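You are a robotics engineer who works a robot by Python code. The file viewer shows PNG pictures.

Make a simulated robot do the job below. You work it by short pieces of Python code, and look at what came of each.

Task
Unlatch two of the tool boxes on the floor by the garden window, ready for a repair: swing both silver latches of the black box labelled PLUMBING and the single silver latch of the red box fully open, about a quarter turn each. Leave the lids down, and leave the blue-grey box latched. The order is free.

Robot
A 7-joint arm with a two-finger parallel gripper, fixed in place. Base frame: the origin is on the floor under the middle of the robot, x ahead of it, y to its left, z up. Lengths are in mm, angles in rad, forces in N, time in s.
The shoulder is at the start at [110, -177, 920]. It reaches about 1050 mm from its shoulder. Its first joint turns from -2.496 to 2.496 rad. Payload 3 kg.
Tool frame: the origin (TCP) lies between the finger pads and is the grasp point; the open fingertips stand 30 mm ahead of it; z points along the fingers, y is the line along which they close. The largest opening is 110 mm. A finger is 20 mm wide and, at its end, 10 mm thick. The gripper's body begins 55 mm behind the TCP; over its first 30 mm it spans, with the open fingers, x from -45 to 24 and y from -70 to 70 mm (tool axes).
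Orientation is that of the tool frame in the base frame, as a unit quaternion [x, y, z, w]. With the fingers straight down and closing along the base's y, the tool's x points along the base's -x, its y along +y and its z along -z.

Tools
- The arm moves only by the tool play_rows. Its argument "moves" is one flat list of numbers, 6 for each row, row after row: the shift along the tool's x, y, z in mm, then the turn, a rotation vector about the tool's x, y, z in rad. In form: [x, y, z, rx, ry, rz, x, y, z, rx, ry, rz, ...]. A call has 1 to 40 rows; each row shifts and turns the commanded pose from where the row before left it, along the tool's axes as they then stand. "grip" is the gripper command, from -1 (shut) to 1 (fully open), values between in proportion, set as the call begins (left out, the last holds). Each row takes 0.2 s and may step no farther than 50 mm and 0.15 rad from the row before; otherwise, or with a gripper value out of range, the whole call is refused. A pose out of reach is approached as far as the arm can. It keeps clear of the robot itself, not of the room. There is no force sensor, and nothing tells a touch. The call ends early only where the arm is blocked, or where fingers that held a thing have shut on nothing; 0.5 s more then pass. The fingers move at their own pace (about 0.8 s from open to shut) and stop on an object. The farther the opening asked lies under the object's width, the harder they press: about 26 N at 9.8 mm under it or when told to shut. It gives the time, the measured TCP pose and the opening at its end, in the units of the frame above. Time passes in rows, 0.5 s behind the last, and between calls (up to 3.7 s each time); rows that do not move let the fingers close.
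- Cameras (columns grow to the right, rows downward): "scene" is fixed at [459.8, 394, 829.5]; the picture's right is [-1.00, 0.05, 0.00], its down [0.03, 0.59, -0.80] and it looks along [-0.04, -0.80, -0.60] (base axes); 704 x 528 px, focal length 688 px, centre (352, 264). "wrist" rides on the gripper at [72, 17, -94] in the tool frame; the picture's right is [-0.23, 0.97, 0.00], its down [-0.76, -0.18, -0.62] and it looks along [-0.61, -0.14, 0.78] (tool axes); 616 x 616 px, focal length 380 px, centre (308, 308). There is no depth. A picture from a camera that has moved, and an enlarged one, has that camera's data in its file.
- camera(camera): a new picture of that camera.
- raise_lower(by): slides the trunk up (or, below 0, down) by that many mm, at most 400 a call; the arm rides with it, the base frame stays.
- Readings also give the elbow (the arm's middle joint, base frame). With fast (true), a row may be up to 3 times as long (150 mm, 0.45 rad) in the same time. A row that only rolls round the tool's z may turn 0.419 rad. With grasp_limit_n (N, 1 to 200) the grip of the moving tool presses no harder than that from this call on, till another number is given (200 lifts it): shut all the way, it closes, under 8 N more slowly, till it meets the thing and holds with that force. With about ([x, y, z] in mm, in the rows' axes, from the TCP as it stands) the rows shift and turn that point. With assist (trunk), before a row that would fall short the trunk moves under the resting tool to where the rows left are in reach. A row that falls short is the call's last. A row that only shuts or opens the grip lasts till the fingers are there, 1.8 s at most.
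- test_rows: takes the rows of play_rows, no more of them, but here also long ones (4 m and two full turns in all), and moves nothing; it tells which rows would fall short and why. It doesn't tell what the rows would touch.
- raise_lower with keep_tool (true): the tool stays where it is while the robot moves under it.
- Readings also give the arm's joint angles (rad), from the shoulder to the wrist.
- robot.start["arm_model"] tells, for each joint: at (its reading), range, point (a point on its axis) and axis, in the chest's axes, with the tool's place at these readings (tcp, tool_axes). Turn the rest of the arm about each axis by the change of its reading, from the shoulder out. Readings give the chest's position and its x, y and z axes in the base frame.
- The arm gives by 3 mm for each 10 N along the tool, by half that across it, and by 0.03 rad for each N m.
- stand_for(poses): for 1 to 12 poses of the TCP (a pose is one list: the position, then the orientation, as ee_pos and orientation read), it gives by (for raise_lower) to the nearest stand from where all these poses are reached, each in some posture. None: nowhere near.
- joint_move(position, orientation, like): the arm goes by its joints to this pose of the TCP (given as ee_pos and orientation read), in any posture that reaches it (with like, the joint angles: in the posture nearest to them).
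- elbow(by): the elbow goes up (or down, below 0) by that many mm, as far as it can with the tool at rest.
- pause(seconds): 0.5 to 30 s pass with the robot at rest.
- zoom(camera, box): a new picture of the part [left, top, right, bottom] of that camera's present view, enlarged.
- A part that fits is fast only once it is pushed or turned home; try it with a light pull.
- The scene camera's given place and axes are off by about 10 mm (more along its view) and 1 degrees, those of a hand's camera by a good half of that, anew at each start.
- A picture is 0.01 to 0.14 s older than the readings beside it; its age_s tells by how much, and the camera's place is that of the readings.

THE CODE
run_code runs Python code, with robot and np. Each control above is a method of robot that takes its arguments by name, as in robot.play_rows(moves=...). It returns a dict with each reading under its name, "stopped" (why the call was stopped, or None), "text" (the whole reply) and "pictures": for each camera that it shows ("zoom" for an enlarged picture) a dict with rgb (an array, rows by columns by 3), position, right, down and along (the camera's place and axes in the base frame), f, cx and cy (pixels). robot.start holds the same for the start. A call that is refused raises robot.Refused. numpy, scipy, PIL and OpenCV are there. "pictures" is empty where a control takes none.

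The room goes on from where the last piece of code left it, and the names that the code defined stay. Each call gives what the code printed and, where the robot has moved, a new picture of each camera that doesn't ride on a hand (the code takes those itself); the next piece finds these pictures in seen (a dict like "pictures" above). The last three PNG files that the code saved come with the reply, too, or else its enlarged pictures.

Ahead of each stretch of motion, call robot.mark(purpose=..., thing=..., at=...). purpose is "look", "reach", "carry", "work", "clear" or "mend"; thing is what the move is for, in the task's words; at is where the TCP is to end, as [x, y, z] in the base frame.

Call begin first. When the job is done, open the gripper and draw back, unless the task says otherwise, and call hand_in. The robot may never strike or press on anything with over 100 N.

Request:
begin()

```text
The code runs in /workdir/runs/start0.
clock: 0.0
ee_pos: [214.7, -505.3, 383.8]
orientation: [-0.001, 1.0, 0.001, 0.0]
opening: 109.9
joint angles: [1.346, 0.087, 0.574, 0.62, 1.524, -0.688, -0.396]
elbow: [21.1, -421.1, 583.0]
trunk travel left (down, up): [-227.0, 663.0]
chest position: [-0.2, -1.7, 834.6]
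chest axes: [[1.0, 0.0002, -0.0001], [-0.0002, 1.0, 0.0024], [0.0001, -0.0024, 1.0]]
at 0 s; pictures: scene
```

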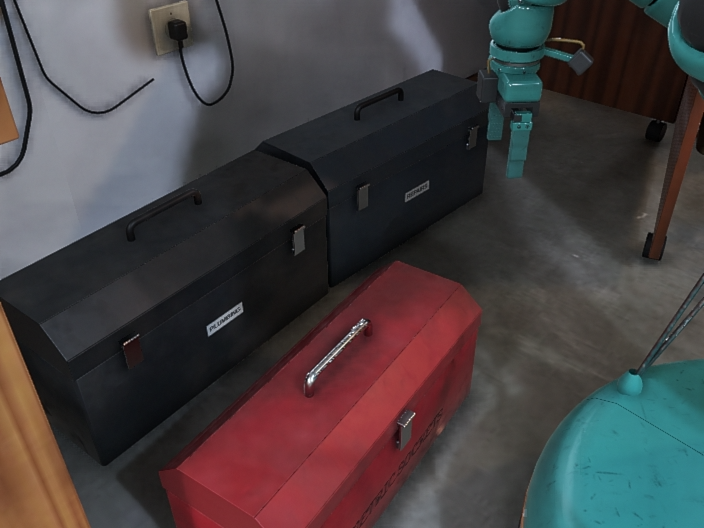

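```python
import json
from PIL import Image
s=robot.start
for k,v in s.items():
    if k not in('pictures',): print(k,v)
print({k:v for k,v in s['pictures']['scene'].items() if k!='rgb'})
def save(p,name):
    Image.fromarray(p['rgb']).save(name)
r=robot.camera(camera='wrist'); w0=r['pictures']['wrist']; save(w0,'w0.png')
print({k:v for k,v in w0.items() if k!='rgb'})
z1=robot.zoom(camera='scene',box=[360,395,450,465])['pictures']['zoom']; save(z1,'z1.png')
z2=robot.zoom(camera='scene',box=[255,205,345,275])['pictures']['zoom']; save(z2,'z2.png')
print({k:v for k,v in z2.items() if k!='rgb'})
```

```text
stopped None
text clock: 0.0
ee_pos: [214.7, -505.3, 383.8]
orientation: [-0.001, 1.0, 0.001, 0.0]
opening: 109.9
joint angles: [1.346, 0.087, 0.574, 0.62, 1.524, -0.688, -0.396]
elbow: [21.1, -421.1, 583.0]
trunk travel left (down, up): [-227.0, 663.0]
chest position: [-0.2, -1.7, 834.6]
chest axes: [[1.0, 0.0002, -0.0001], [-0.0002, 1.0, 0.0024], [0.0001, -0.0024, 1.0]]
clock 0.0
ee_pos [214.7, -505.3, 383.8]
orientation [-0.001, 1.0, 0.001, 0.0]
opening 109.9
joint angles [1.346, 0.087, 0.574, 0.62, 1.524, -0.688, -0.396]
elbow [21.1, -421.1, 583.0]
trunk travel left (down, up) [-227.0, 663.0]
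chest position [-0.2, -1.7, 834.6]
chest axes [[1.0, 0.0002, -0.0001], [-0.0002, 1.0, 0.0024], [0.0001, -0.0024, 1.0]]
arm_model {'at': [1.34478, 0.08762, 0.57421, 0.61889, 1.52367, -0.68731, -0.39602], 'range': [[-2.46091, 2.46091], [-0.41888, 0.64577], [-0.62832, 0.62832], [-0.29671, 0.64577], [-2.86234, 2.86234], [-0.68068, 0.68068], [-3.00197, 3.00197]], 'point': [[109.9, -175.0, 85.5], [113.8, -192.1, -128.5], [86.3, -230.6, -244.1], [16.5, -420.3, -249.6], [69.5, -442.3, -218.8], [214.7, -503.0, -253.8], [214.7, -503.3, -313.8]], 'axis': [[0.0001, -0.0024, -1.0], [-2.9237, -0.6722, 0.0014], [-0.4327, 1.881, -0.5238], [-1.8103, 0.5643, 3.522], [0.814, -0.3378, 0.4725], [-1.155, -2.7687, 0.0105], [-0.0002, -0.0037, -1.0]], 'slides': [False, False, False, False, False, False, False], 'tcp': [214.7, -503.8, -448.8], 'tool_axes': [[-1.0, -0.0008, 0.0002], [-0.0008, 1.0, -0.0037], [-0.0002, -0.0037, -1.0]]}
{'position': array([459.8, 394. , 829.5]), 'right': array([-0.9986,  0.0524,  0.    ]), 'down': array([ 0.0312,  0.5943, -0.8036]), 'along': array([-0.0421, -0.8025, -0.5951]), 'f': 688.2, 'cx': 352.0, 'cy': 264.0, 'age_s': 0.027}
{'position': array([ 145.2, -489.3,  476.8]), 'right': array([0.2277, 0.9737, 0.0026]), 'down': array([ 0.7618, -0.1799,  0.6223]), 'along': array([ 0.6063, -0.1397, -0.7829]), 'f': 380.1, 'cx': 308.0, 'cy': 308.0, 'age_s': 0.028}
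{'position': array([459.8, 394. , 829.5]), 'right': array([-0.9986,  0.0524,  0.    ]), 'down': array([ 0.0312,  0.5943, -0.8036]), 'along': array([-0.0421, -0.8025, -0.5951]), 'f': 5191.1, 'cx': 744.2, 'cy': 445.0, 'age_s': 0.027}
at 0 s; pictures: w0.png, z1.png, z2.png
```

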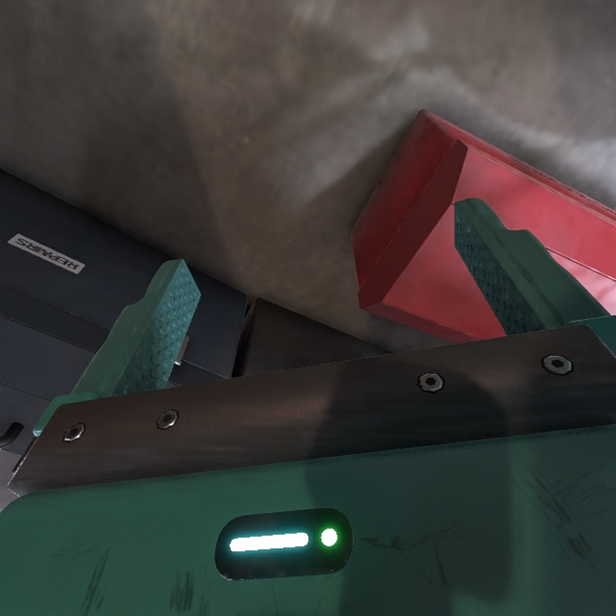

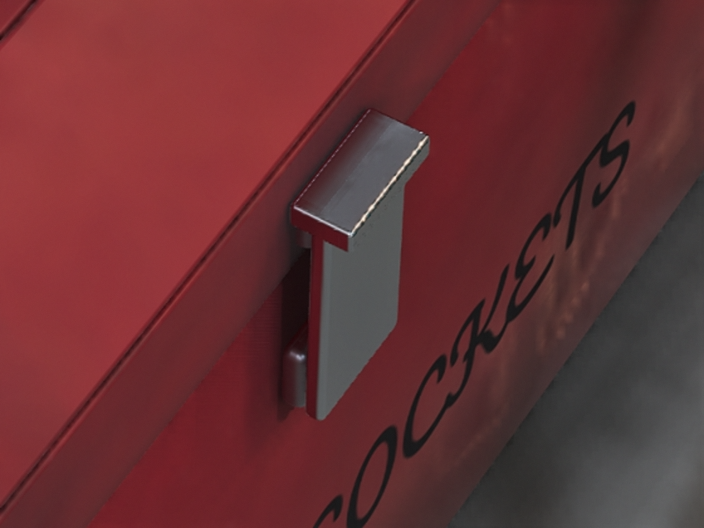

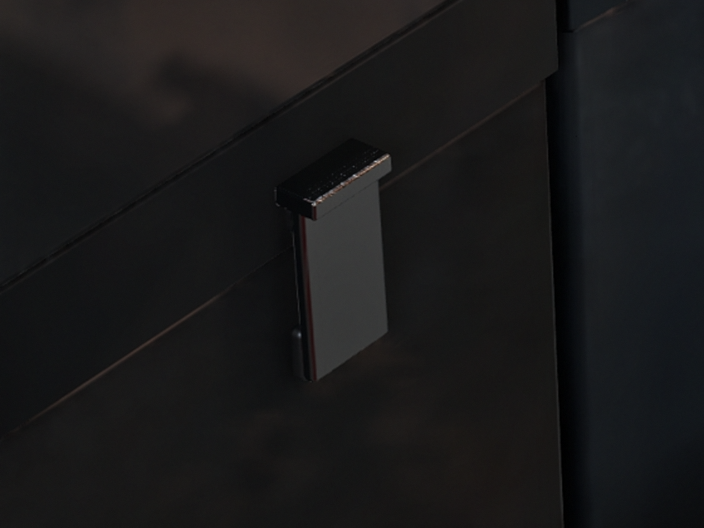

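```python
def Z(box,cam='scene'):
    return robot.zoom(camera=cam,box=box)['pictures']['zoom']
def gam(p,name,g=0.55):
    a=(255*(p['rgb']/255.)**g).astype(np.uint8); Image.fromarray(a).save(name)
z3=Z([90,320,180,390]); gam(z3,'z3.png')
z4=Z([0,130,352,480]); gam(z4,'z4.png')
z5=Z([140,240,500,528]); gam(z5,'z5.png',0.7)
for z in (z1,z2,z3,z4,z5): print(z['rgb'].shape,z['f'],z['cx'],z['cy'])
```

```text
(528, 704, 3) 5191.1 -47.8 -988.1
(528, 704, 3) 5191.1 744.2 445.0
(528, 704, 3) 5191.1 1988.8 -422.4
(528, 704, 3) 1038.2 531.0 202.1
(528, 704, 3) 1261.7 410.7 44.0
at 0 s; pictures: z3.png, z4.png, z5.png
```

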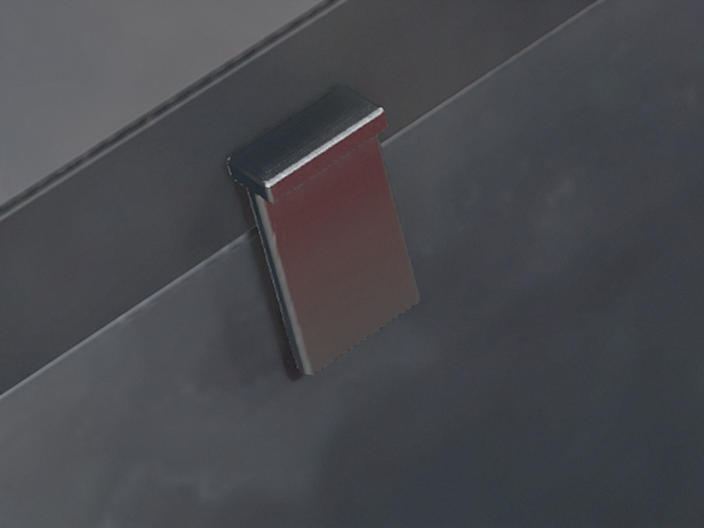

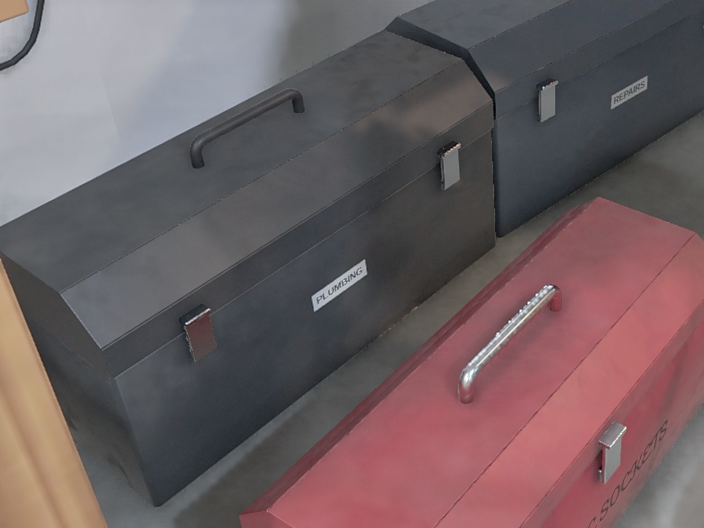

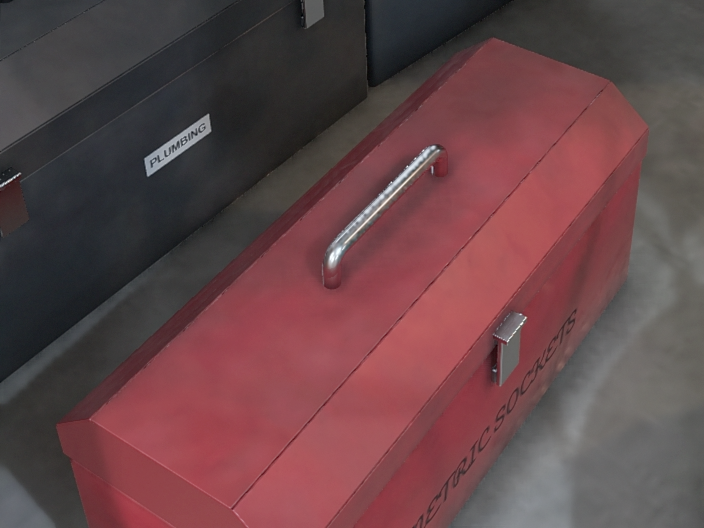

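```python
np.set_printoptions(precision=1,suppress=True)
def ray(p,u,v):
    d=p['along']+p['right']*(u-p['cx'])/p['f']+p['down']*(v-p['cy'])/p['f']
    return np.array(p['position'],float),d/np.linalg.norm(d)
def onplane(p,u,v,n,pt):
    o,d=ray(p,u,v); n=np.array(n,float)
    return o+d*(np.dot(np.array(pt)-o,n)/np.dot(d,n))
def onz(p,u,v,z=0): return onplane(p,u,v,[0,0,1],[0,0,z])
def proj(p,X):
    d=np.array(X,float)-p['position']; z=d@p['along']
    return np.array([p['cx']+p['f']*(d@p['right'])/z,p['cy']+p['f']*(d@p['down'])/z])
def tri(obs):
    A=np.zeros((3,3));b=np.zeros(3)
    for p,u,v in obs:
        o,d=ray(p,u,v);M=np.eye(3)-np.outer(d,d);A+=M;b+=M@o
    X=np.linalg.solve(A,b)
    return X,[float(np.round(np.linalg.norm(np.cross(X-ray(p,u,v)[0],ray(p,u,v)[1])),1)) for p,u,v in obs]
sc=s['pictures']['scene']
A=onz(z4,157,506);B=onz(z4,495,246);print(A,B,np.linalg.norm(A-B))
tb=(A-B)/np.linalg.norm(A-B); nb=np.cross([0,0,1],tb);print(tb*100,nb*100,np.degrees(np.arctan2(nb[1],nb[0])))
for nm,uv in dict(seamL=(114,379),seamR=(492,128),lidL=(102,349),lidR=(493,100)).items(): print(nm,onplane(z4,*uv,nb,A))
for nm,z,uv,off in [('L top out l',z3,(268,185),16),('L top out r',z3,(383,109),16),('L bot l',z3,(312,374),10),('L bot r',z3,(420,299),10),('R top l',z2,(315,204),16),('R top r',z2,(390,155),16),('R bot l',z2,(315,379),10),('R bot r',z2,(388,331),10)]:
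    print(nm,onplane(z,*uv,nb,A+nb*off))
print('red top corners')
print(tri([(z5,493,38),(w0,361,306)]))
print(tri([(z5,611,82),(w0,467,147)]))
print(tri([(z5,648,129),(w0,424,110)]))
print(onz(z5,627,280),onz(z5,455,520))
print(onz(w0,353,238),onz(w0,422,110),onz(w0,257,298))
gam(Z([320,80,616,376],'wrist'),'a.png',0.7)
gam(Z([350,280,520,528]),'b.png',0.5)
```

```text
[ 786.2 -252.8    0. ] [ 451.7 -633.4   -0. ] 506.7850257168283
[66.  75.1  0. ] [-75.1  66.    0. ] 138.6884347705121
seamL [ 786.1 -252.9  173.8]
seamR [ 451.5 -633.6  177. ]
lidL [ 787.  -251.9  210.9]
lidR [ 449.5 -635.9  213.5]
L top out l [ 728.3 -294.5  197.2]
L top out r [ 711.8 -313.3  197.4]
L bot l [ 731.6 -299.8  145.1]
L bot r [ 715.4 -318.2  145.3]
R top l [ 503.9 -549.8  198.6]
R top r [ 487.7 -568.3  198.7]
R bot l [ 506.5 -555.9  147.3]
R bot r [ 490.2 -574.4  146.8]
red top corners
(array([ 353.8, -482.7,  197. ]), [15.4, 15.4])
(array([ 251.6, -398.2,  195.3]), [4.5, 4.5])
(array([ 223.7, -410.1,  139.2]), [7.1, 7.1])
[ 228.9 -365.3    0. ] [ 399.4 -138.3    0. ]
[ 407.2 -484.7    0. ] [ 264.9 -383.3    0. ] [ 476.6 -647.7    0. ]
at 0 s; pictures: a.png, b.png
```

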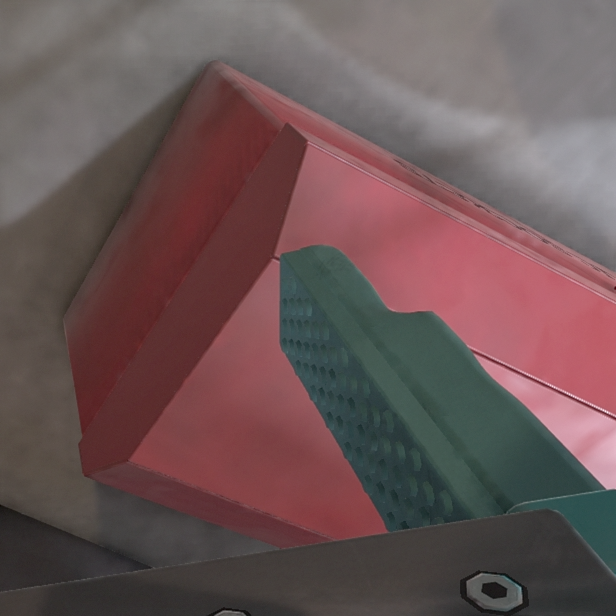

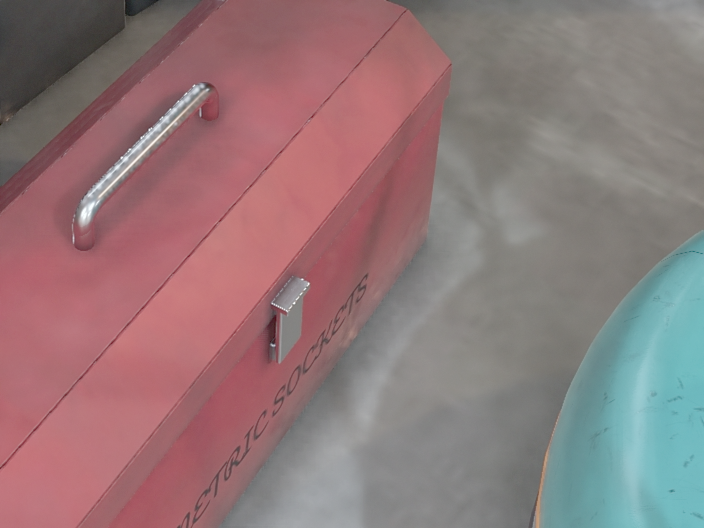

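```python
from scipy.spatial.transform import Rotation as Rot
from PIL import ImageDraw
zg=Z([450,70,600,190]); 
R0=Rot.from_quat(s['orientation']).as_matrix(); P0=np.array(s['ee_pos'])
def overlay(p,pts,name,g=0.7):
    im=Image.fromarray((255*(p['rgb']/255.)**g).astype(np.uint8)); d=ImageDraw.Draw(im)
    for X in pts:
        u,v=proj(p,X); d.ellipse([u-2,v-2,u+2,v+2],outline=(255,255,0))
    im.save(name)
tips=[P0+R0@np.array([x,y,30]) for x in(-10,10) for y in(-65,-55,55,65)]
overlay(zg,tips,'a.png')
wl=Z([120,230,240,350],'wrist'); wr=Z([430,180,550,300],'wrist')
overlay(wl,tips,'b.png');overlay(wr,tips,'c.png')
for X in tips: print(X,proj(zg,X),proj(wl,X),proj(wr,X))
```

```text
[ 224.8 -570.2  353.7] [113.4 291.6] [202.3 382.8] [-1389.1   639.5]
[ 224.8 -560.2  353.7] [118.9 304.3] [318.1 359.9] [-1273.3   616.6]
[ 224.6 -450.2  353.9] [185.7 457.7] [1749.2   76.9] [157.8 333.6]
[ 224.6 -440.2  353.9] [192.4 473. ] [1895.4   48. ] [304.  304.7]
[ 204.8 -570.3  353.7] [169.6 290.3] [ 75.7 174.8] [-1515.7   431.5]
[ 204.8 -560.3  353.7] [175.5 302.9] [200.2 147.9] [-1391.2   404.6]
[ 204.6 -450.3  353.9] [247.4 456. ] [1753.4 -188.4] [162.   68.3]
[ 204.6 -440.3  353.9] [254.6 471.3] [1913.9 -223.2] [322.5  33.5]
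at 0 s; pictures: a.png, b.png, c.png
```

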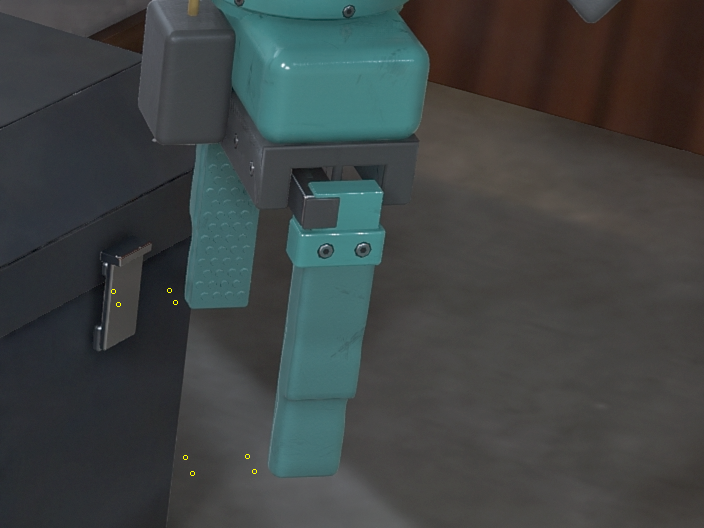

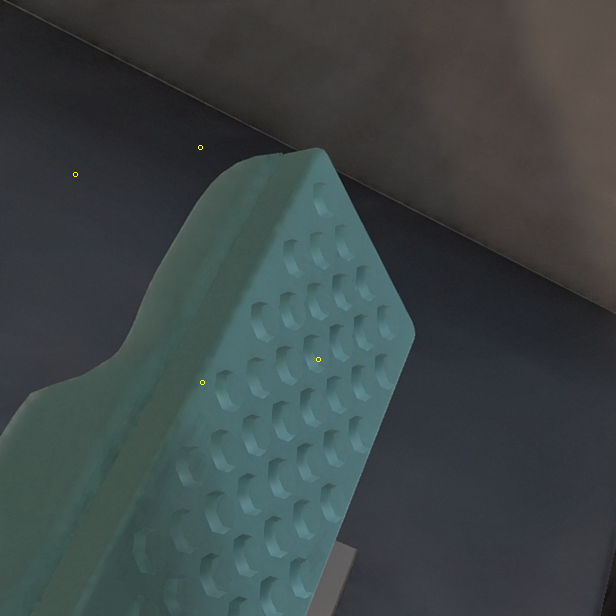

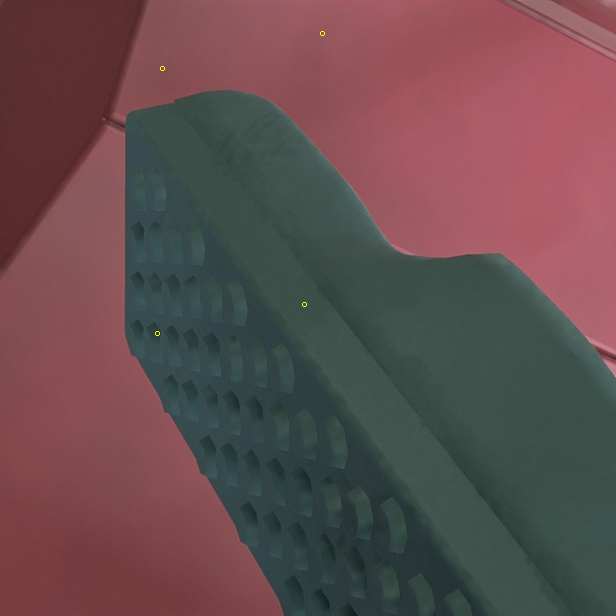

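```python
def sheet(cam,pts,name,half=20,g=0.5,cols=4,size=300,auto=True):
    rows=(len(pts)+cols-1)//cols
    im=Image.new('RGB',(cols*size,rows*size)); d=ImageDraw.Draw(im)
    base=robot.camera(camera=cam)['pictures'][cam]
    H,W=base['rgb'].shape[:2]
    import cv2
    for i,(u,v) in enumerate(pts):
        hw=max(half,40)
        l=int(min(max(u-hw,0),W-2*hw));t=int(min(max(v-hw,0),H-2*hw))
        z=Z([l,t,l+2*hw,t+2*hw],cam)
        k=z['f']/base['f']
        # tile px (a,b) -> base px u+(a-size/2)*2*half/size
        aa=(np.arange(size)+0.5-size/2)*2*half/size
        mx=((u+aa-base['cx'])*k+z['cx']-0.5)[None,:].repeat(size,0).astype(np.float32)
        my=((v+aa-base['cy'])*k+z['cy']-0.5)[:,None].repeat(size,1).astype(np.float32)
        t_=cv2.remap(z['rgb'],mx,my,cv2.INTER_LINEAR)/255.
        t_=t_**g
        if auto:
            lo,hi=np.percentile(t_,1),np.percentile(t_,99); t_=np.clip((t_-lo)/(hi-lo),0,1)
        x0,y0=(i%cols)*size,(i//cols)*size
        im.paste(Image.fromarray((t_*255).astype(np.uint8)),(x0,y0))
        c=size/2
        for a,b in(((-12,0),(-5,0)),((5,0),(12,0)),((0,-12),(0,-5)),((0,5),(0,12))):
            d.line([x0+c+a[0],y0+c+a[1],x0+c+b[0],y0+c+b[1]],fill=(255,255,0))
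        d.text((x0+3,y0+3),f'{i}: {u:.1f},{v:.1f}',fill=(255,255,0))
        d.rectangle([x0,y0,x0+size-1,y0+size-1],outline=(0,0,0))
    im.save(name)
def tobase(z,u,v,b=sc):
    k=b['f']/z['f']; return ((u-z['cx'])*k+b['cx'],(v-z['cy'])*k+b['cy'])
sp=[tobase(z5,493,38),tobase(z5,611,82),tobase(z5,648,129),tobase(z5,627,280),
    tobase(z5,90,418),tobase(z5,232,508),tobase(z5,57,424),tobase(z4,495,246),
    tobase(z4,157,506),tobase(z4,114,379),tobase(z4,102,349),tobase(z4,60,293)]
sp2=[tobase(z4,492,128),tobase(z4,493,100),tobase(z4,461,58),tobase(z4,386,30),(417,191),(363,197),(497,139),(515,176),(483,192),(432,70),(473,138),(333,285)]
sheet('scene',sp,'a.png'); sheet('scene',sp2,'b.png')
wp=[(383,301.5),(451.7,203.5),(468,148.2),(423.3,109.3),(361,308),(257,298),(12,240),(80,268),(183,345),(183,259),(200,295),(351,232)]
sheet('wrist',wp,'c.png')
```

```text
at 0 s; pictures: a.png, b.png, c.png
```

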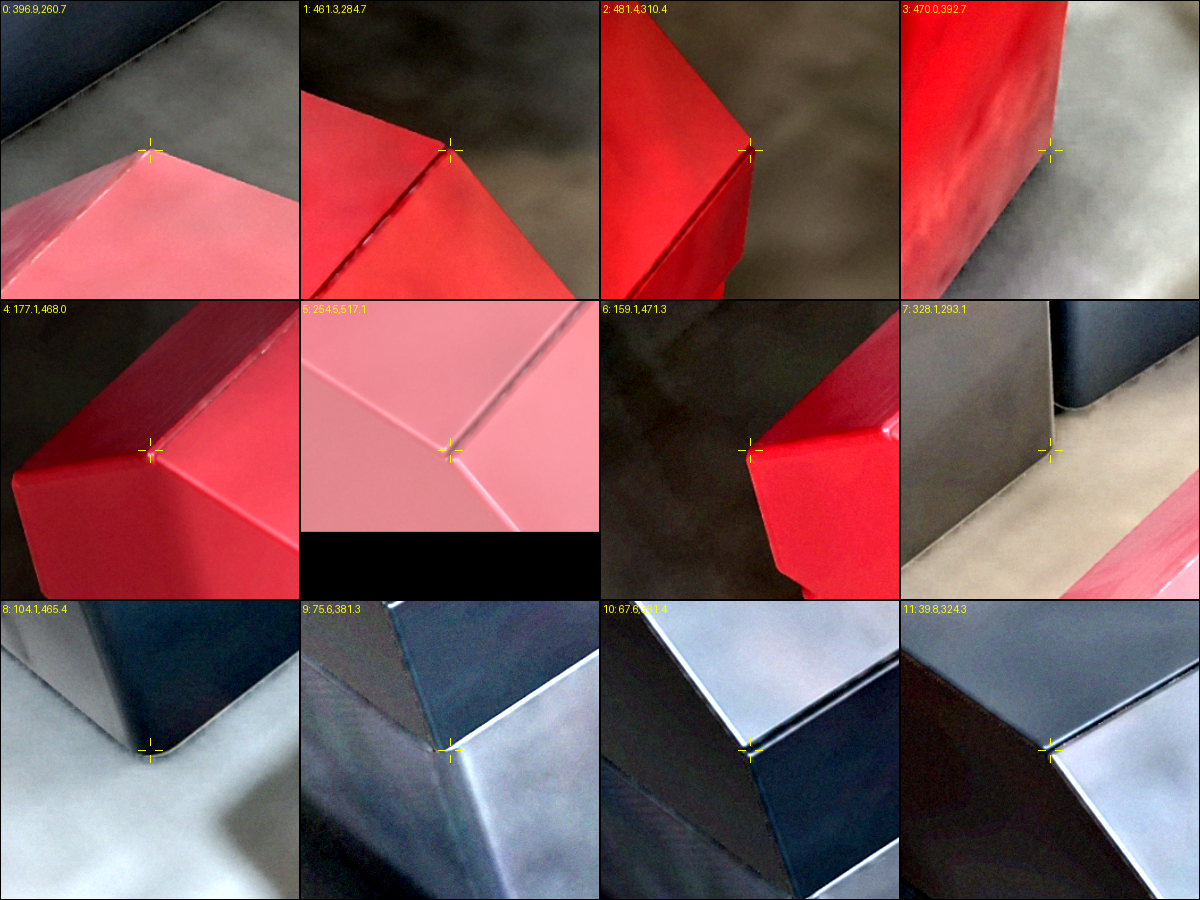

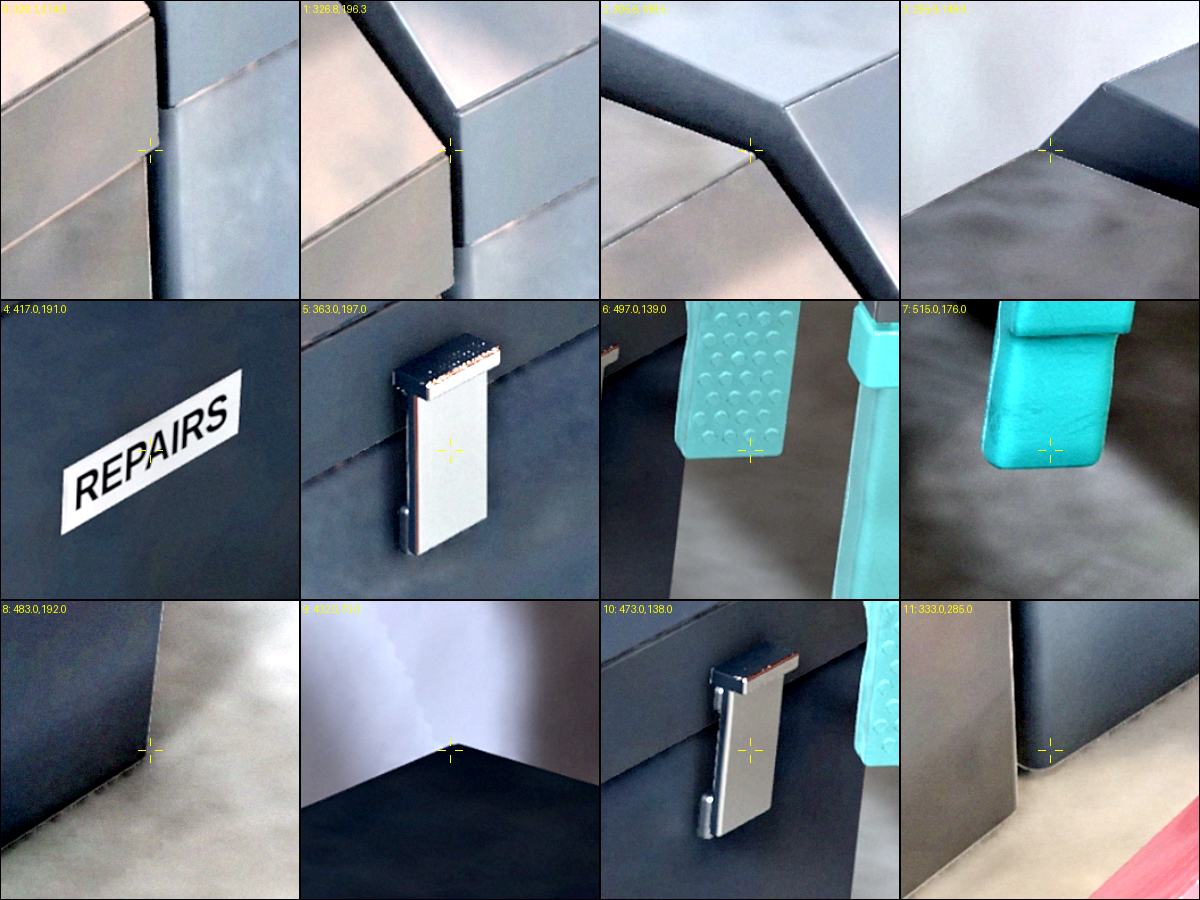

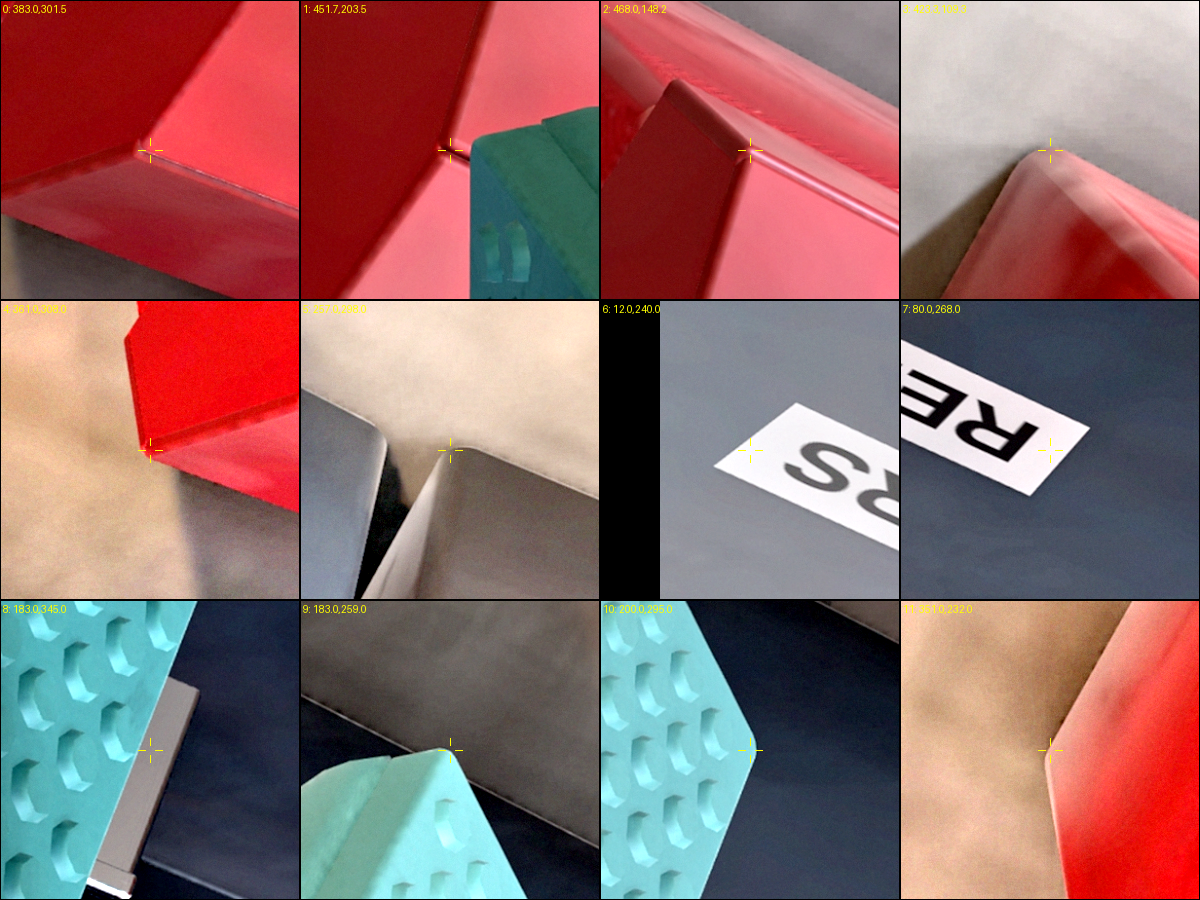

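```python
from scipy.optimize import least_squares
def Rof(p): return np.array([p['right'],p['down'],p['along']]).T
def corr(p,c):
    R=Rof(p); q=dict(p); q['position']=np.array(p['position'])+R@c[:3]
    R2=R@Rot.from_rotvec(c[3:]).as_matrix(); q['right'],q['down'],q['along']=R2.T; return q
def boxpt(b,t,n,z):
    a=b[2]; return np.array([b[0]+t*np.cos(a)-n*np.sin(a),b[1]+t*np.sin(a)+n*np.cos(a),z])
def base_res(x):
    cs,cw,rb,bb,lb,fw=x[:6],x[6:12],x[12:21],x[21:30],x[30:36],x[36]
    S=corr(sc,cs);W=corr(w0,cw); res=[]
    def ob(c,X,uv,sg): res.extend((proj(c,X)-np.array(uv))/sg)
    L,D,c,hs,hl,ht=rb[3:]
    for pt,su,wu,sg in [((0,-D+c,ht),(396.9,260.5),(381.4,301.5),.6),((0,-c,ht),(461.2,284.3),(450.5,203.5),.6),((0,0,hl),(482,309.8),(467.6,147.8),.6),((0,0,hs),(480.4,324.8),(457.9,138.4),.6),
        ((0,-D,hl),None,(360,308.5),.6),((0,-D,hs),None,(357.4,293.3),.6),((2,-2,0),(470.2,392),(421.8,108.3),1.2),((2,-D+2,0),None,(350.2,233.3),1.2),
        ((L,-D+c,ht),(177.1,468.4),None,.6),((L,-c,ht),(254.4,517.7),None,.6),((L,-D,hl),(158.4,471.6),None,.6),((L,-D,hs),(162.9,487.4),None,.6)]:
        X=boxpt(rb,*pt)
        if su: ob(S,X,su,sg)
        if wu: ob(W,X,wu,sg)
    L,D,c,hs,hl,ht=bb[3:]
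    for pt,su,wu,sg in [((2,-2,0),(328.8,292.8),(256.8,296.5),1.2),((L-2,-2,0),(104.1,467.2),None,1.2),((L,0,hs),(74.3,381.8),None,.6),((L,0,hl),(67.4,361.9),None,.6),((L,-c,ht),(39.5,324.4),None,.6),
        ((0,0,hs),(327.2,214.3),None,.6),((0,0,hl),(326.8,196),None,.6),((0,-c,ht),(306.9,169),None,.6),((0,-D+c,ht),(254.2,149.6),None,.6)]:
        X=boxpt(bb,*pt)
        if su: ob(S,X,su,sg)
        if wu: ob(W,X,wu,sg)
    for pt,su,wu in [((lb[3],0,lb[5]),(405.5,193.6),(77.3,274.1)),((lb[3],0,lb[4]),(405.2,202.3),(85.3,265)),((0,0,lb[5]),(429.2,180.2),(7.2,242.1)),((0,0,lb[4]),(428.7,188.7),(18.1,233.7))]:
        X=boxpt(lb,*pt); ob(S,X,su,.4); ob(W,X,wu,.4)
    T=lambda *a:P0+R0@np.array(a)
    for pt,z,uv in [((fw,-55,30),wl,(322,146)),((-fw,-55,30),wl,(417,335)),((fw,55,30),wr,(126,111)),((-fw,55,30),wr,(126,343))]:
        ob(W,T(*pt),tobase(z,*uv,b=w0),2.5)
    for pt,uv in [((-fw,-55,30),(488.3,140.2)),((fw,-55,30),(501.2,139.8)),((-fw,64,30),(506.8,178.5)),((fw,64,30),(521.7,178.2))]:
        ob(S,T(*pt),uv,1.)
    res.extend(cs/np.array([8,8,15,.015,.015,.015]));res.extend(cw/np.array([5,5,9,.009,.009,.009])); res.append((fw-10)/1)
    return res
x0=np.r_[np.zeros(12),[250,-390,.93,450,180,35,140,170,200],[465,-640,.85,507,220,40,175,210,250],[300,-800,.85,80,90,110],10]
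sol=least_squares(lambda x:np.array(base_res(x)),x0,x_scale='jac'); X0=sol.x
np.set_printoptions(precision=3,suppress=True,linewidth=150)
sd=np.sqrt(np.diag(np.linalg.inv(sol.jac.T@sol.jac)))
for a,b in((0,6),(6,12),(12,21),(21,30),(30,37)): print(X0[a:b],'\n   ',sd[a:b])
print(np.round(sol.fun,1))
```

```text
[-9.768  3.578 29.258  0.011 -0.011  0.007] 
    [4.736 2.772 4.787 0.003 0.004 0.004]
[ -2.101   2.442 -16.162   0.003  -0.007  -0.011] 
    [0.967 0.781 1.237 0.003 0.005 0.004]
[ 251.162 -387.042    0.931  457.607  181.195   36.686  141.307  169.393  200.949] 
    [0.993 1.14  0.005 2.237 1.004 0.41  1.156 1.075 0.963]
[ 470.052 -656.756    0.863  509.107  210.598   42.409  174.675  210.446  249.602] 
    [1.733 2.64  0.006 2.344 2.761 1.299 1.388 1.35  1.463]
[ 259.373 -861.611    0.755   74.58   101.058  120.933    9.919] 
    [1.93  3.092 0.009 0.623 2.078 1.98  0.411]
[-0.1  0.  -0.   0.2 -0.4 -0.2  0.7 -0.3  0.1  0.1  0.4 -0.1 -0.4 -0.4 -0.7 -0.1 -0.4  0.   0.  -0.2 -0.3  0.2 -0.3 -0.3  0.   0.7  0.4  0.4 -0.4
  0.   0.2  0.1 -0.1 -0.4  0.  -0.1 -0.1 -0.1  0.7 -0.1  0.   0.3 -0.3 -0.4 -0.   0.1  0.2 -0.4 -0.3  0.6 -0.1  0.1  0.1 -0.3  0.1  0.1 -0.  -0.
  0.  -0.  -0.   0.1  0.   0.  -0.1  0.  -0.   0.   0.1 -0.   0.1 -0.2  0.2 -0.  -0.2  0.3 -0.3  0.5  0.3  0.   0.5 -0.   0.2  0.1 -0.2 -0.1 -1.2
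  0.4  2.   0.8 -0.7  0.4 -0.4  0.5 -1.8  0.3 -0.8 -1.3 -0.1]
at 0 s; pictures: none, as the robot has not moved
```

```python
cs,cw,rb,bb=X0[:6],X0[6:12],X0[12:21],X0[21:30]
sheet('scene',[(405,430),(299,240),(133,352),(473,138)],'a.png',half=25,cols=2,size=600)
```

```text
at 0 s; pictures: a.png
```

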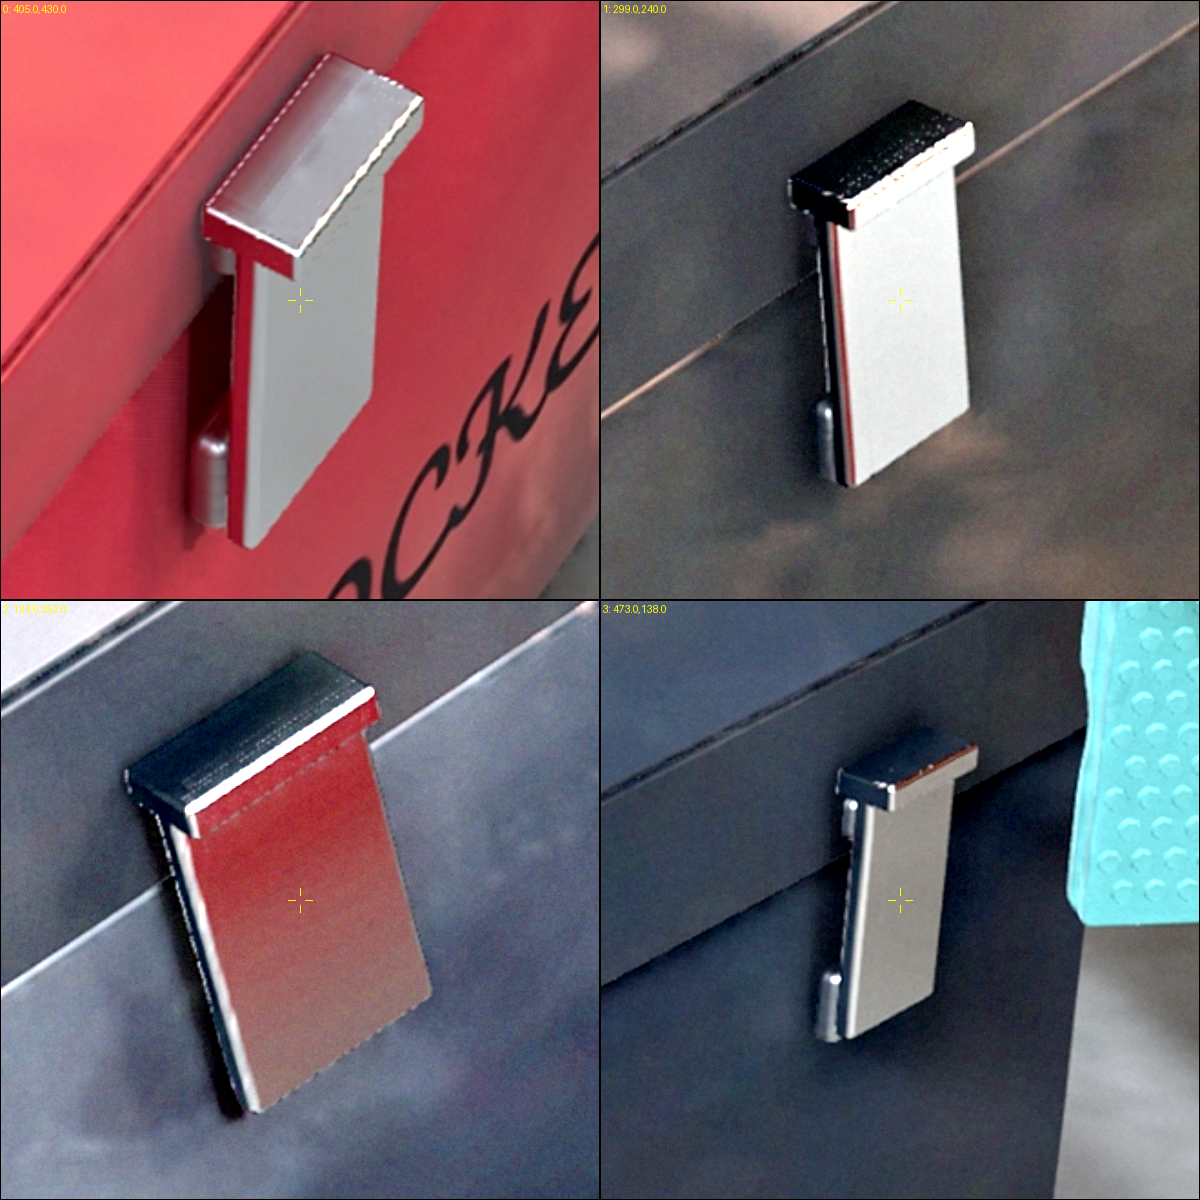

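```python
def tl(c,o,a,b): return (c[0]+(a-o[0]-300)/12,c[1]+(b-o[1]-300)/12)
# order: cap top in-left, out-left, out-right, in-right, cap bottom out-left, plate bottom out-left, out-right
LO={'red':[tl((405,430),(0,0),*p) for p in [(204,207),(298,257),(425,97),(328,52),(296,282),(250,550),(373,394)]],
 'R':[tl((299,240),(600,0),*p) for p in [(787,180),(851,208),(974,123),(912,98),(852,229),(854,488),(970,409)]],
 'L':[tl((133,352),(0,600),*p) for p in [(122,773),(191,812),(377,688),(310,649),(197,840),(256,1115),(433,993)]]}
def lat_res(x,y):
    S=corr(sc,x[:6]); rb,bb=x[12:21],x[21:30]; res=[]
    wc,n0,n1,th,wp,npl,dt,ztr,zbr,ztb,zbb=y
    for k,b,t,zt,zb in(('red',rb,rb[3]/2,ztr,zbr),('R',bb,bb[3]/2-dt,ztb,zbb),('L',bb,bb[3]/2+dt,ztb,zbb)):
        for pt,uv in zip([(wc,n0,zt),(wc,n1,zt),(-wc,n1,zt),(-wc,n0,zt),(wc,n1,zt-th),(wp,npl,zb),(-wp,npl,zb)],LO[k]):
            res.extend((proj(S,boxpt(b,t+pt[0],pt[1],pt[2]))-uv)/.25)
    return res
y0=[13,0,12,4,11,9,170,160,110,197,146]
sol=least_squares(lambda x:np.array(base_res(x[:37])+lat_res(x[:37],x[37:])),np.r_[X0,y0],x_scale='jac');X1=sol.x
sd=np.sqrt(np.diag(np.linalg.inv(sol.jac.T@sol.jac)))
for a,b in((0,6),(6,12),(12,21),(21,30),(37,48)): print(X1[a:b],'\n   ',sd[a:b])
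print(np.round(sol.fun[-42:],1))
cs,cw,rb,bb=X1[:6],X1[6:12],X1[12:21],X1[21:30];y=X1[37:]
print(boxpt(rb,rb[3]/2,6,y[7]),boxpt(bb,bb[3]/2-y[6],6,y[9]),boxpt(bb,bb[3]/2+y[6],6,y[9]))
def tobox(b,X):
    d=np.array(X[:2])-b[:2];a=b[2]; return np.array([d@[np.cos(a),np.sin(a)],d@[-np.sin(a),np.cos(a)],X[2]])
print('red back corners in black frame',tobox(bb,boxpt(rb,0,-rb[4],170)),tobox(bb,boxpt(rb,rb[3],-rb[4],170)))
S=corr(sc,cs)
for z in (0,100,200,300): print('base edge',z,[onz(S,u,v,z).round() for u,v in[(522,520),(535,465),(570,412),(620,375),(700,360)]])
for z in (0,200,400,600): print('orange',z,[onz(S,u,v,z).round() for u,v in[(0,300),(90,526),(18,135),(0,75)]])
```

```text
[-9.717  3.738 29.485  0.012 -0.011  0.007] 
    [4.688 2.662 4.726 0.002 0.004 0.004]
[ -2.114   2.461 -16.24    0.003  -0.007  -0.012] 
    [0.964 0.781 1.213 0.003 0.005 0.004]
[ 251.132 -387.024    0.931  457.497  181.252   36.714  141.337  169.417  200.98 ] 
    [0.988 1.136 0.005 2.183 0.983 0.399 1.143 1.064 0.947]
[ 470.083 -656.586    0.861  508.777  210.413   42.166  174.579  210.342  249.654] 
    [1.662 2.594 0.005 2.254 2.288 1.12  1.364 1.324 1.408]
[ 12.752   1.223  12.667   3.861  12.479   8.69  169.675 159.711 111.152 193.087 144.245] 
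    [0.121 0.481 0.483 0.311 0.171 0.475 0.739 1.17  1.289 1.168 1.203]
[-0.8  0.6  0.3 -0.  -0.3 -0.2  0.  -0.6  0.5  0.2  0.7  0.2 -0.6 -0.2  0.5 -0.5 -0.  -0.6 -0.   0.7 -0.1  0.2  0.2  0.3 -0.6  0.  -0.2 -0.6  0.8
 -0.7 -0.8  0.4 -0.3  0.6  0.6 -0.  -0.4 -0.3  0.4  0.2  0.3  0.2]
[ 382.936 -199.969  159.711] [ 520.706 -588.398  193.087] [ 741.735 -330.9    193.087]
red back corners in black frame [ 74.482 160.896 170.   ] [530.881 192.568 170.   ]
base edge 0 [array([ 228., -156.,    0.]), array([ 188., -242.,    0.]), array([ 108., -337.,    0.]), array([   3., -410.,    0.]), array([-142., -436.,    0.])]
base edge 100 [array([258., -90., 100.]), array([ 222., -166.,  100.]), array([ 153., -249.,  100.]), array([  61., -313.,  100.]), array([ -66., -336.,  100.])]
base edge 200 [array([287., -25., 200.]), array([257., -90., 200.]), array([ 197., -161.,  200.]), array([ 118., -217.,  200.]), array([   9., -237.,  200.])]
base edge 300 [array([317.,  40., 300.]), array([292., -14., 300.]), array([242., -74., 300.]), array([ 176., -120.,  300.]), array([  84., -137.,  300.])]
orange 0 [array([1094., -673.,   -0.]), array([ 798., -179.,    0.]), array([ 1311., -1410.,    -0.]), array([ 1531., -1882.,     0.])]
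orange 200 [array([ 939., -415.,  200.]), array([717., -42., 200.]), array([1103., -969.,  200.]), array([ 1268., -1325.,   200.])]
orange 400 [array([ 785., -156.,  400.]), array([635.,  94., 400.]), array([ 895., -529.,  400.]), array([1005., -768.,  400.])]
orange 600 [array([630., 102., 600.]), array([554., 230., 600.]), array([686., -88., 600.]), array([ 743., -210.,  600.])]
at 0 s; pictures: none, as the robot has not moved
```

```python
def frame(b):
    a=b[2]; return np.array([np.cos(a),np.sin(a),0]),np.array([-np.sin(a),np.cos(a),0])
def Rtool(b,tilt=0):
    t,n=frame(b); up=np.array([0,0,1.])
    z=-(np.cos(tilt)*up+np.sin(tilt)*n); x=np.cos(tilt)*n-np.sin(tilt)*up
    return np.array([x,np.cross(z,x),z]).T
def q(R): return [float(v) for v in Rot.from_matrix(R).as_quat()]
LT={'R':(bb,bb[3]/2-y[6],y[9]),'L':(bb,bb[3]/2+y[6],y[9]),'red':(rb,rb[3]/2,y[7])}
def pose(k,n,z,tilt=0,piv=(-6,0,21)):
    b,t,zt=LT[k]; R=Rtool(b,tilt); return boxpt(b,t,n,zt+z)-R@np.array(piv),R
def pl(P): return [float(v) for v in P[0]]+q(P[1])
for tilt in (0,.35,.6):
    allp=[]
    for k in LT:
        ps=[pl(pose(k,12,90)),pl(pose(k,7,-2)),pl(pose(k,52,-52,tilt))]; allp+=ps
        print(k,tilt,robot.stand_for(poses=ps)['text'])
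    print('all',robot.stand_for(poses=allp)['text'])
gam(Z([0,0,260,260]),'a.png',.8);gam(Z([440,250,704,528]),'b.png',.8);gam(Z([440,0,704,280]),'c.png',.8)
```

```text
R 0 by: -100.0
L 0 by: -200.0
red 0 by: 0.0
all by: None
R 0.35 by: -100.0
L 0.35 by: -200.0
red 0.35 by: None
all by: None
R 0.6 by: -100.0
L 0.6 by: -200.0
red 0.6 by: None
all by: None
at 0 s; pictures: scene, a.png, b.png, c.png
```

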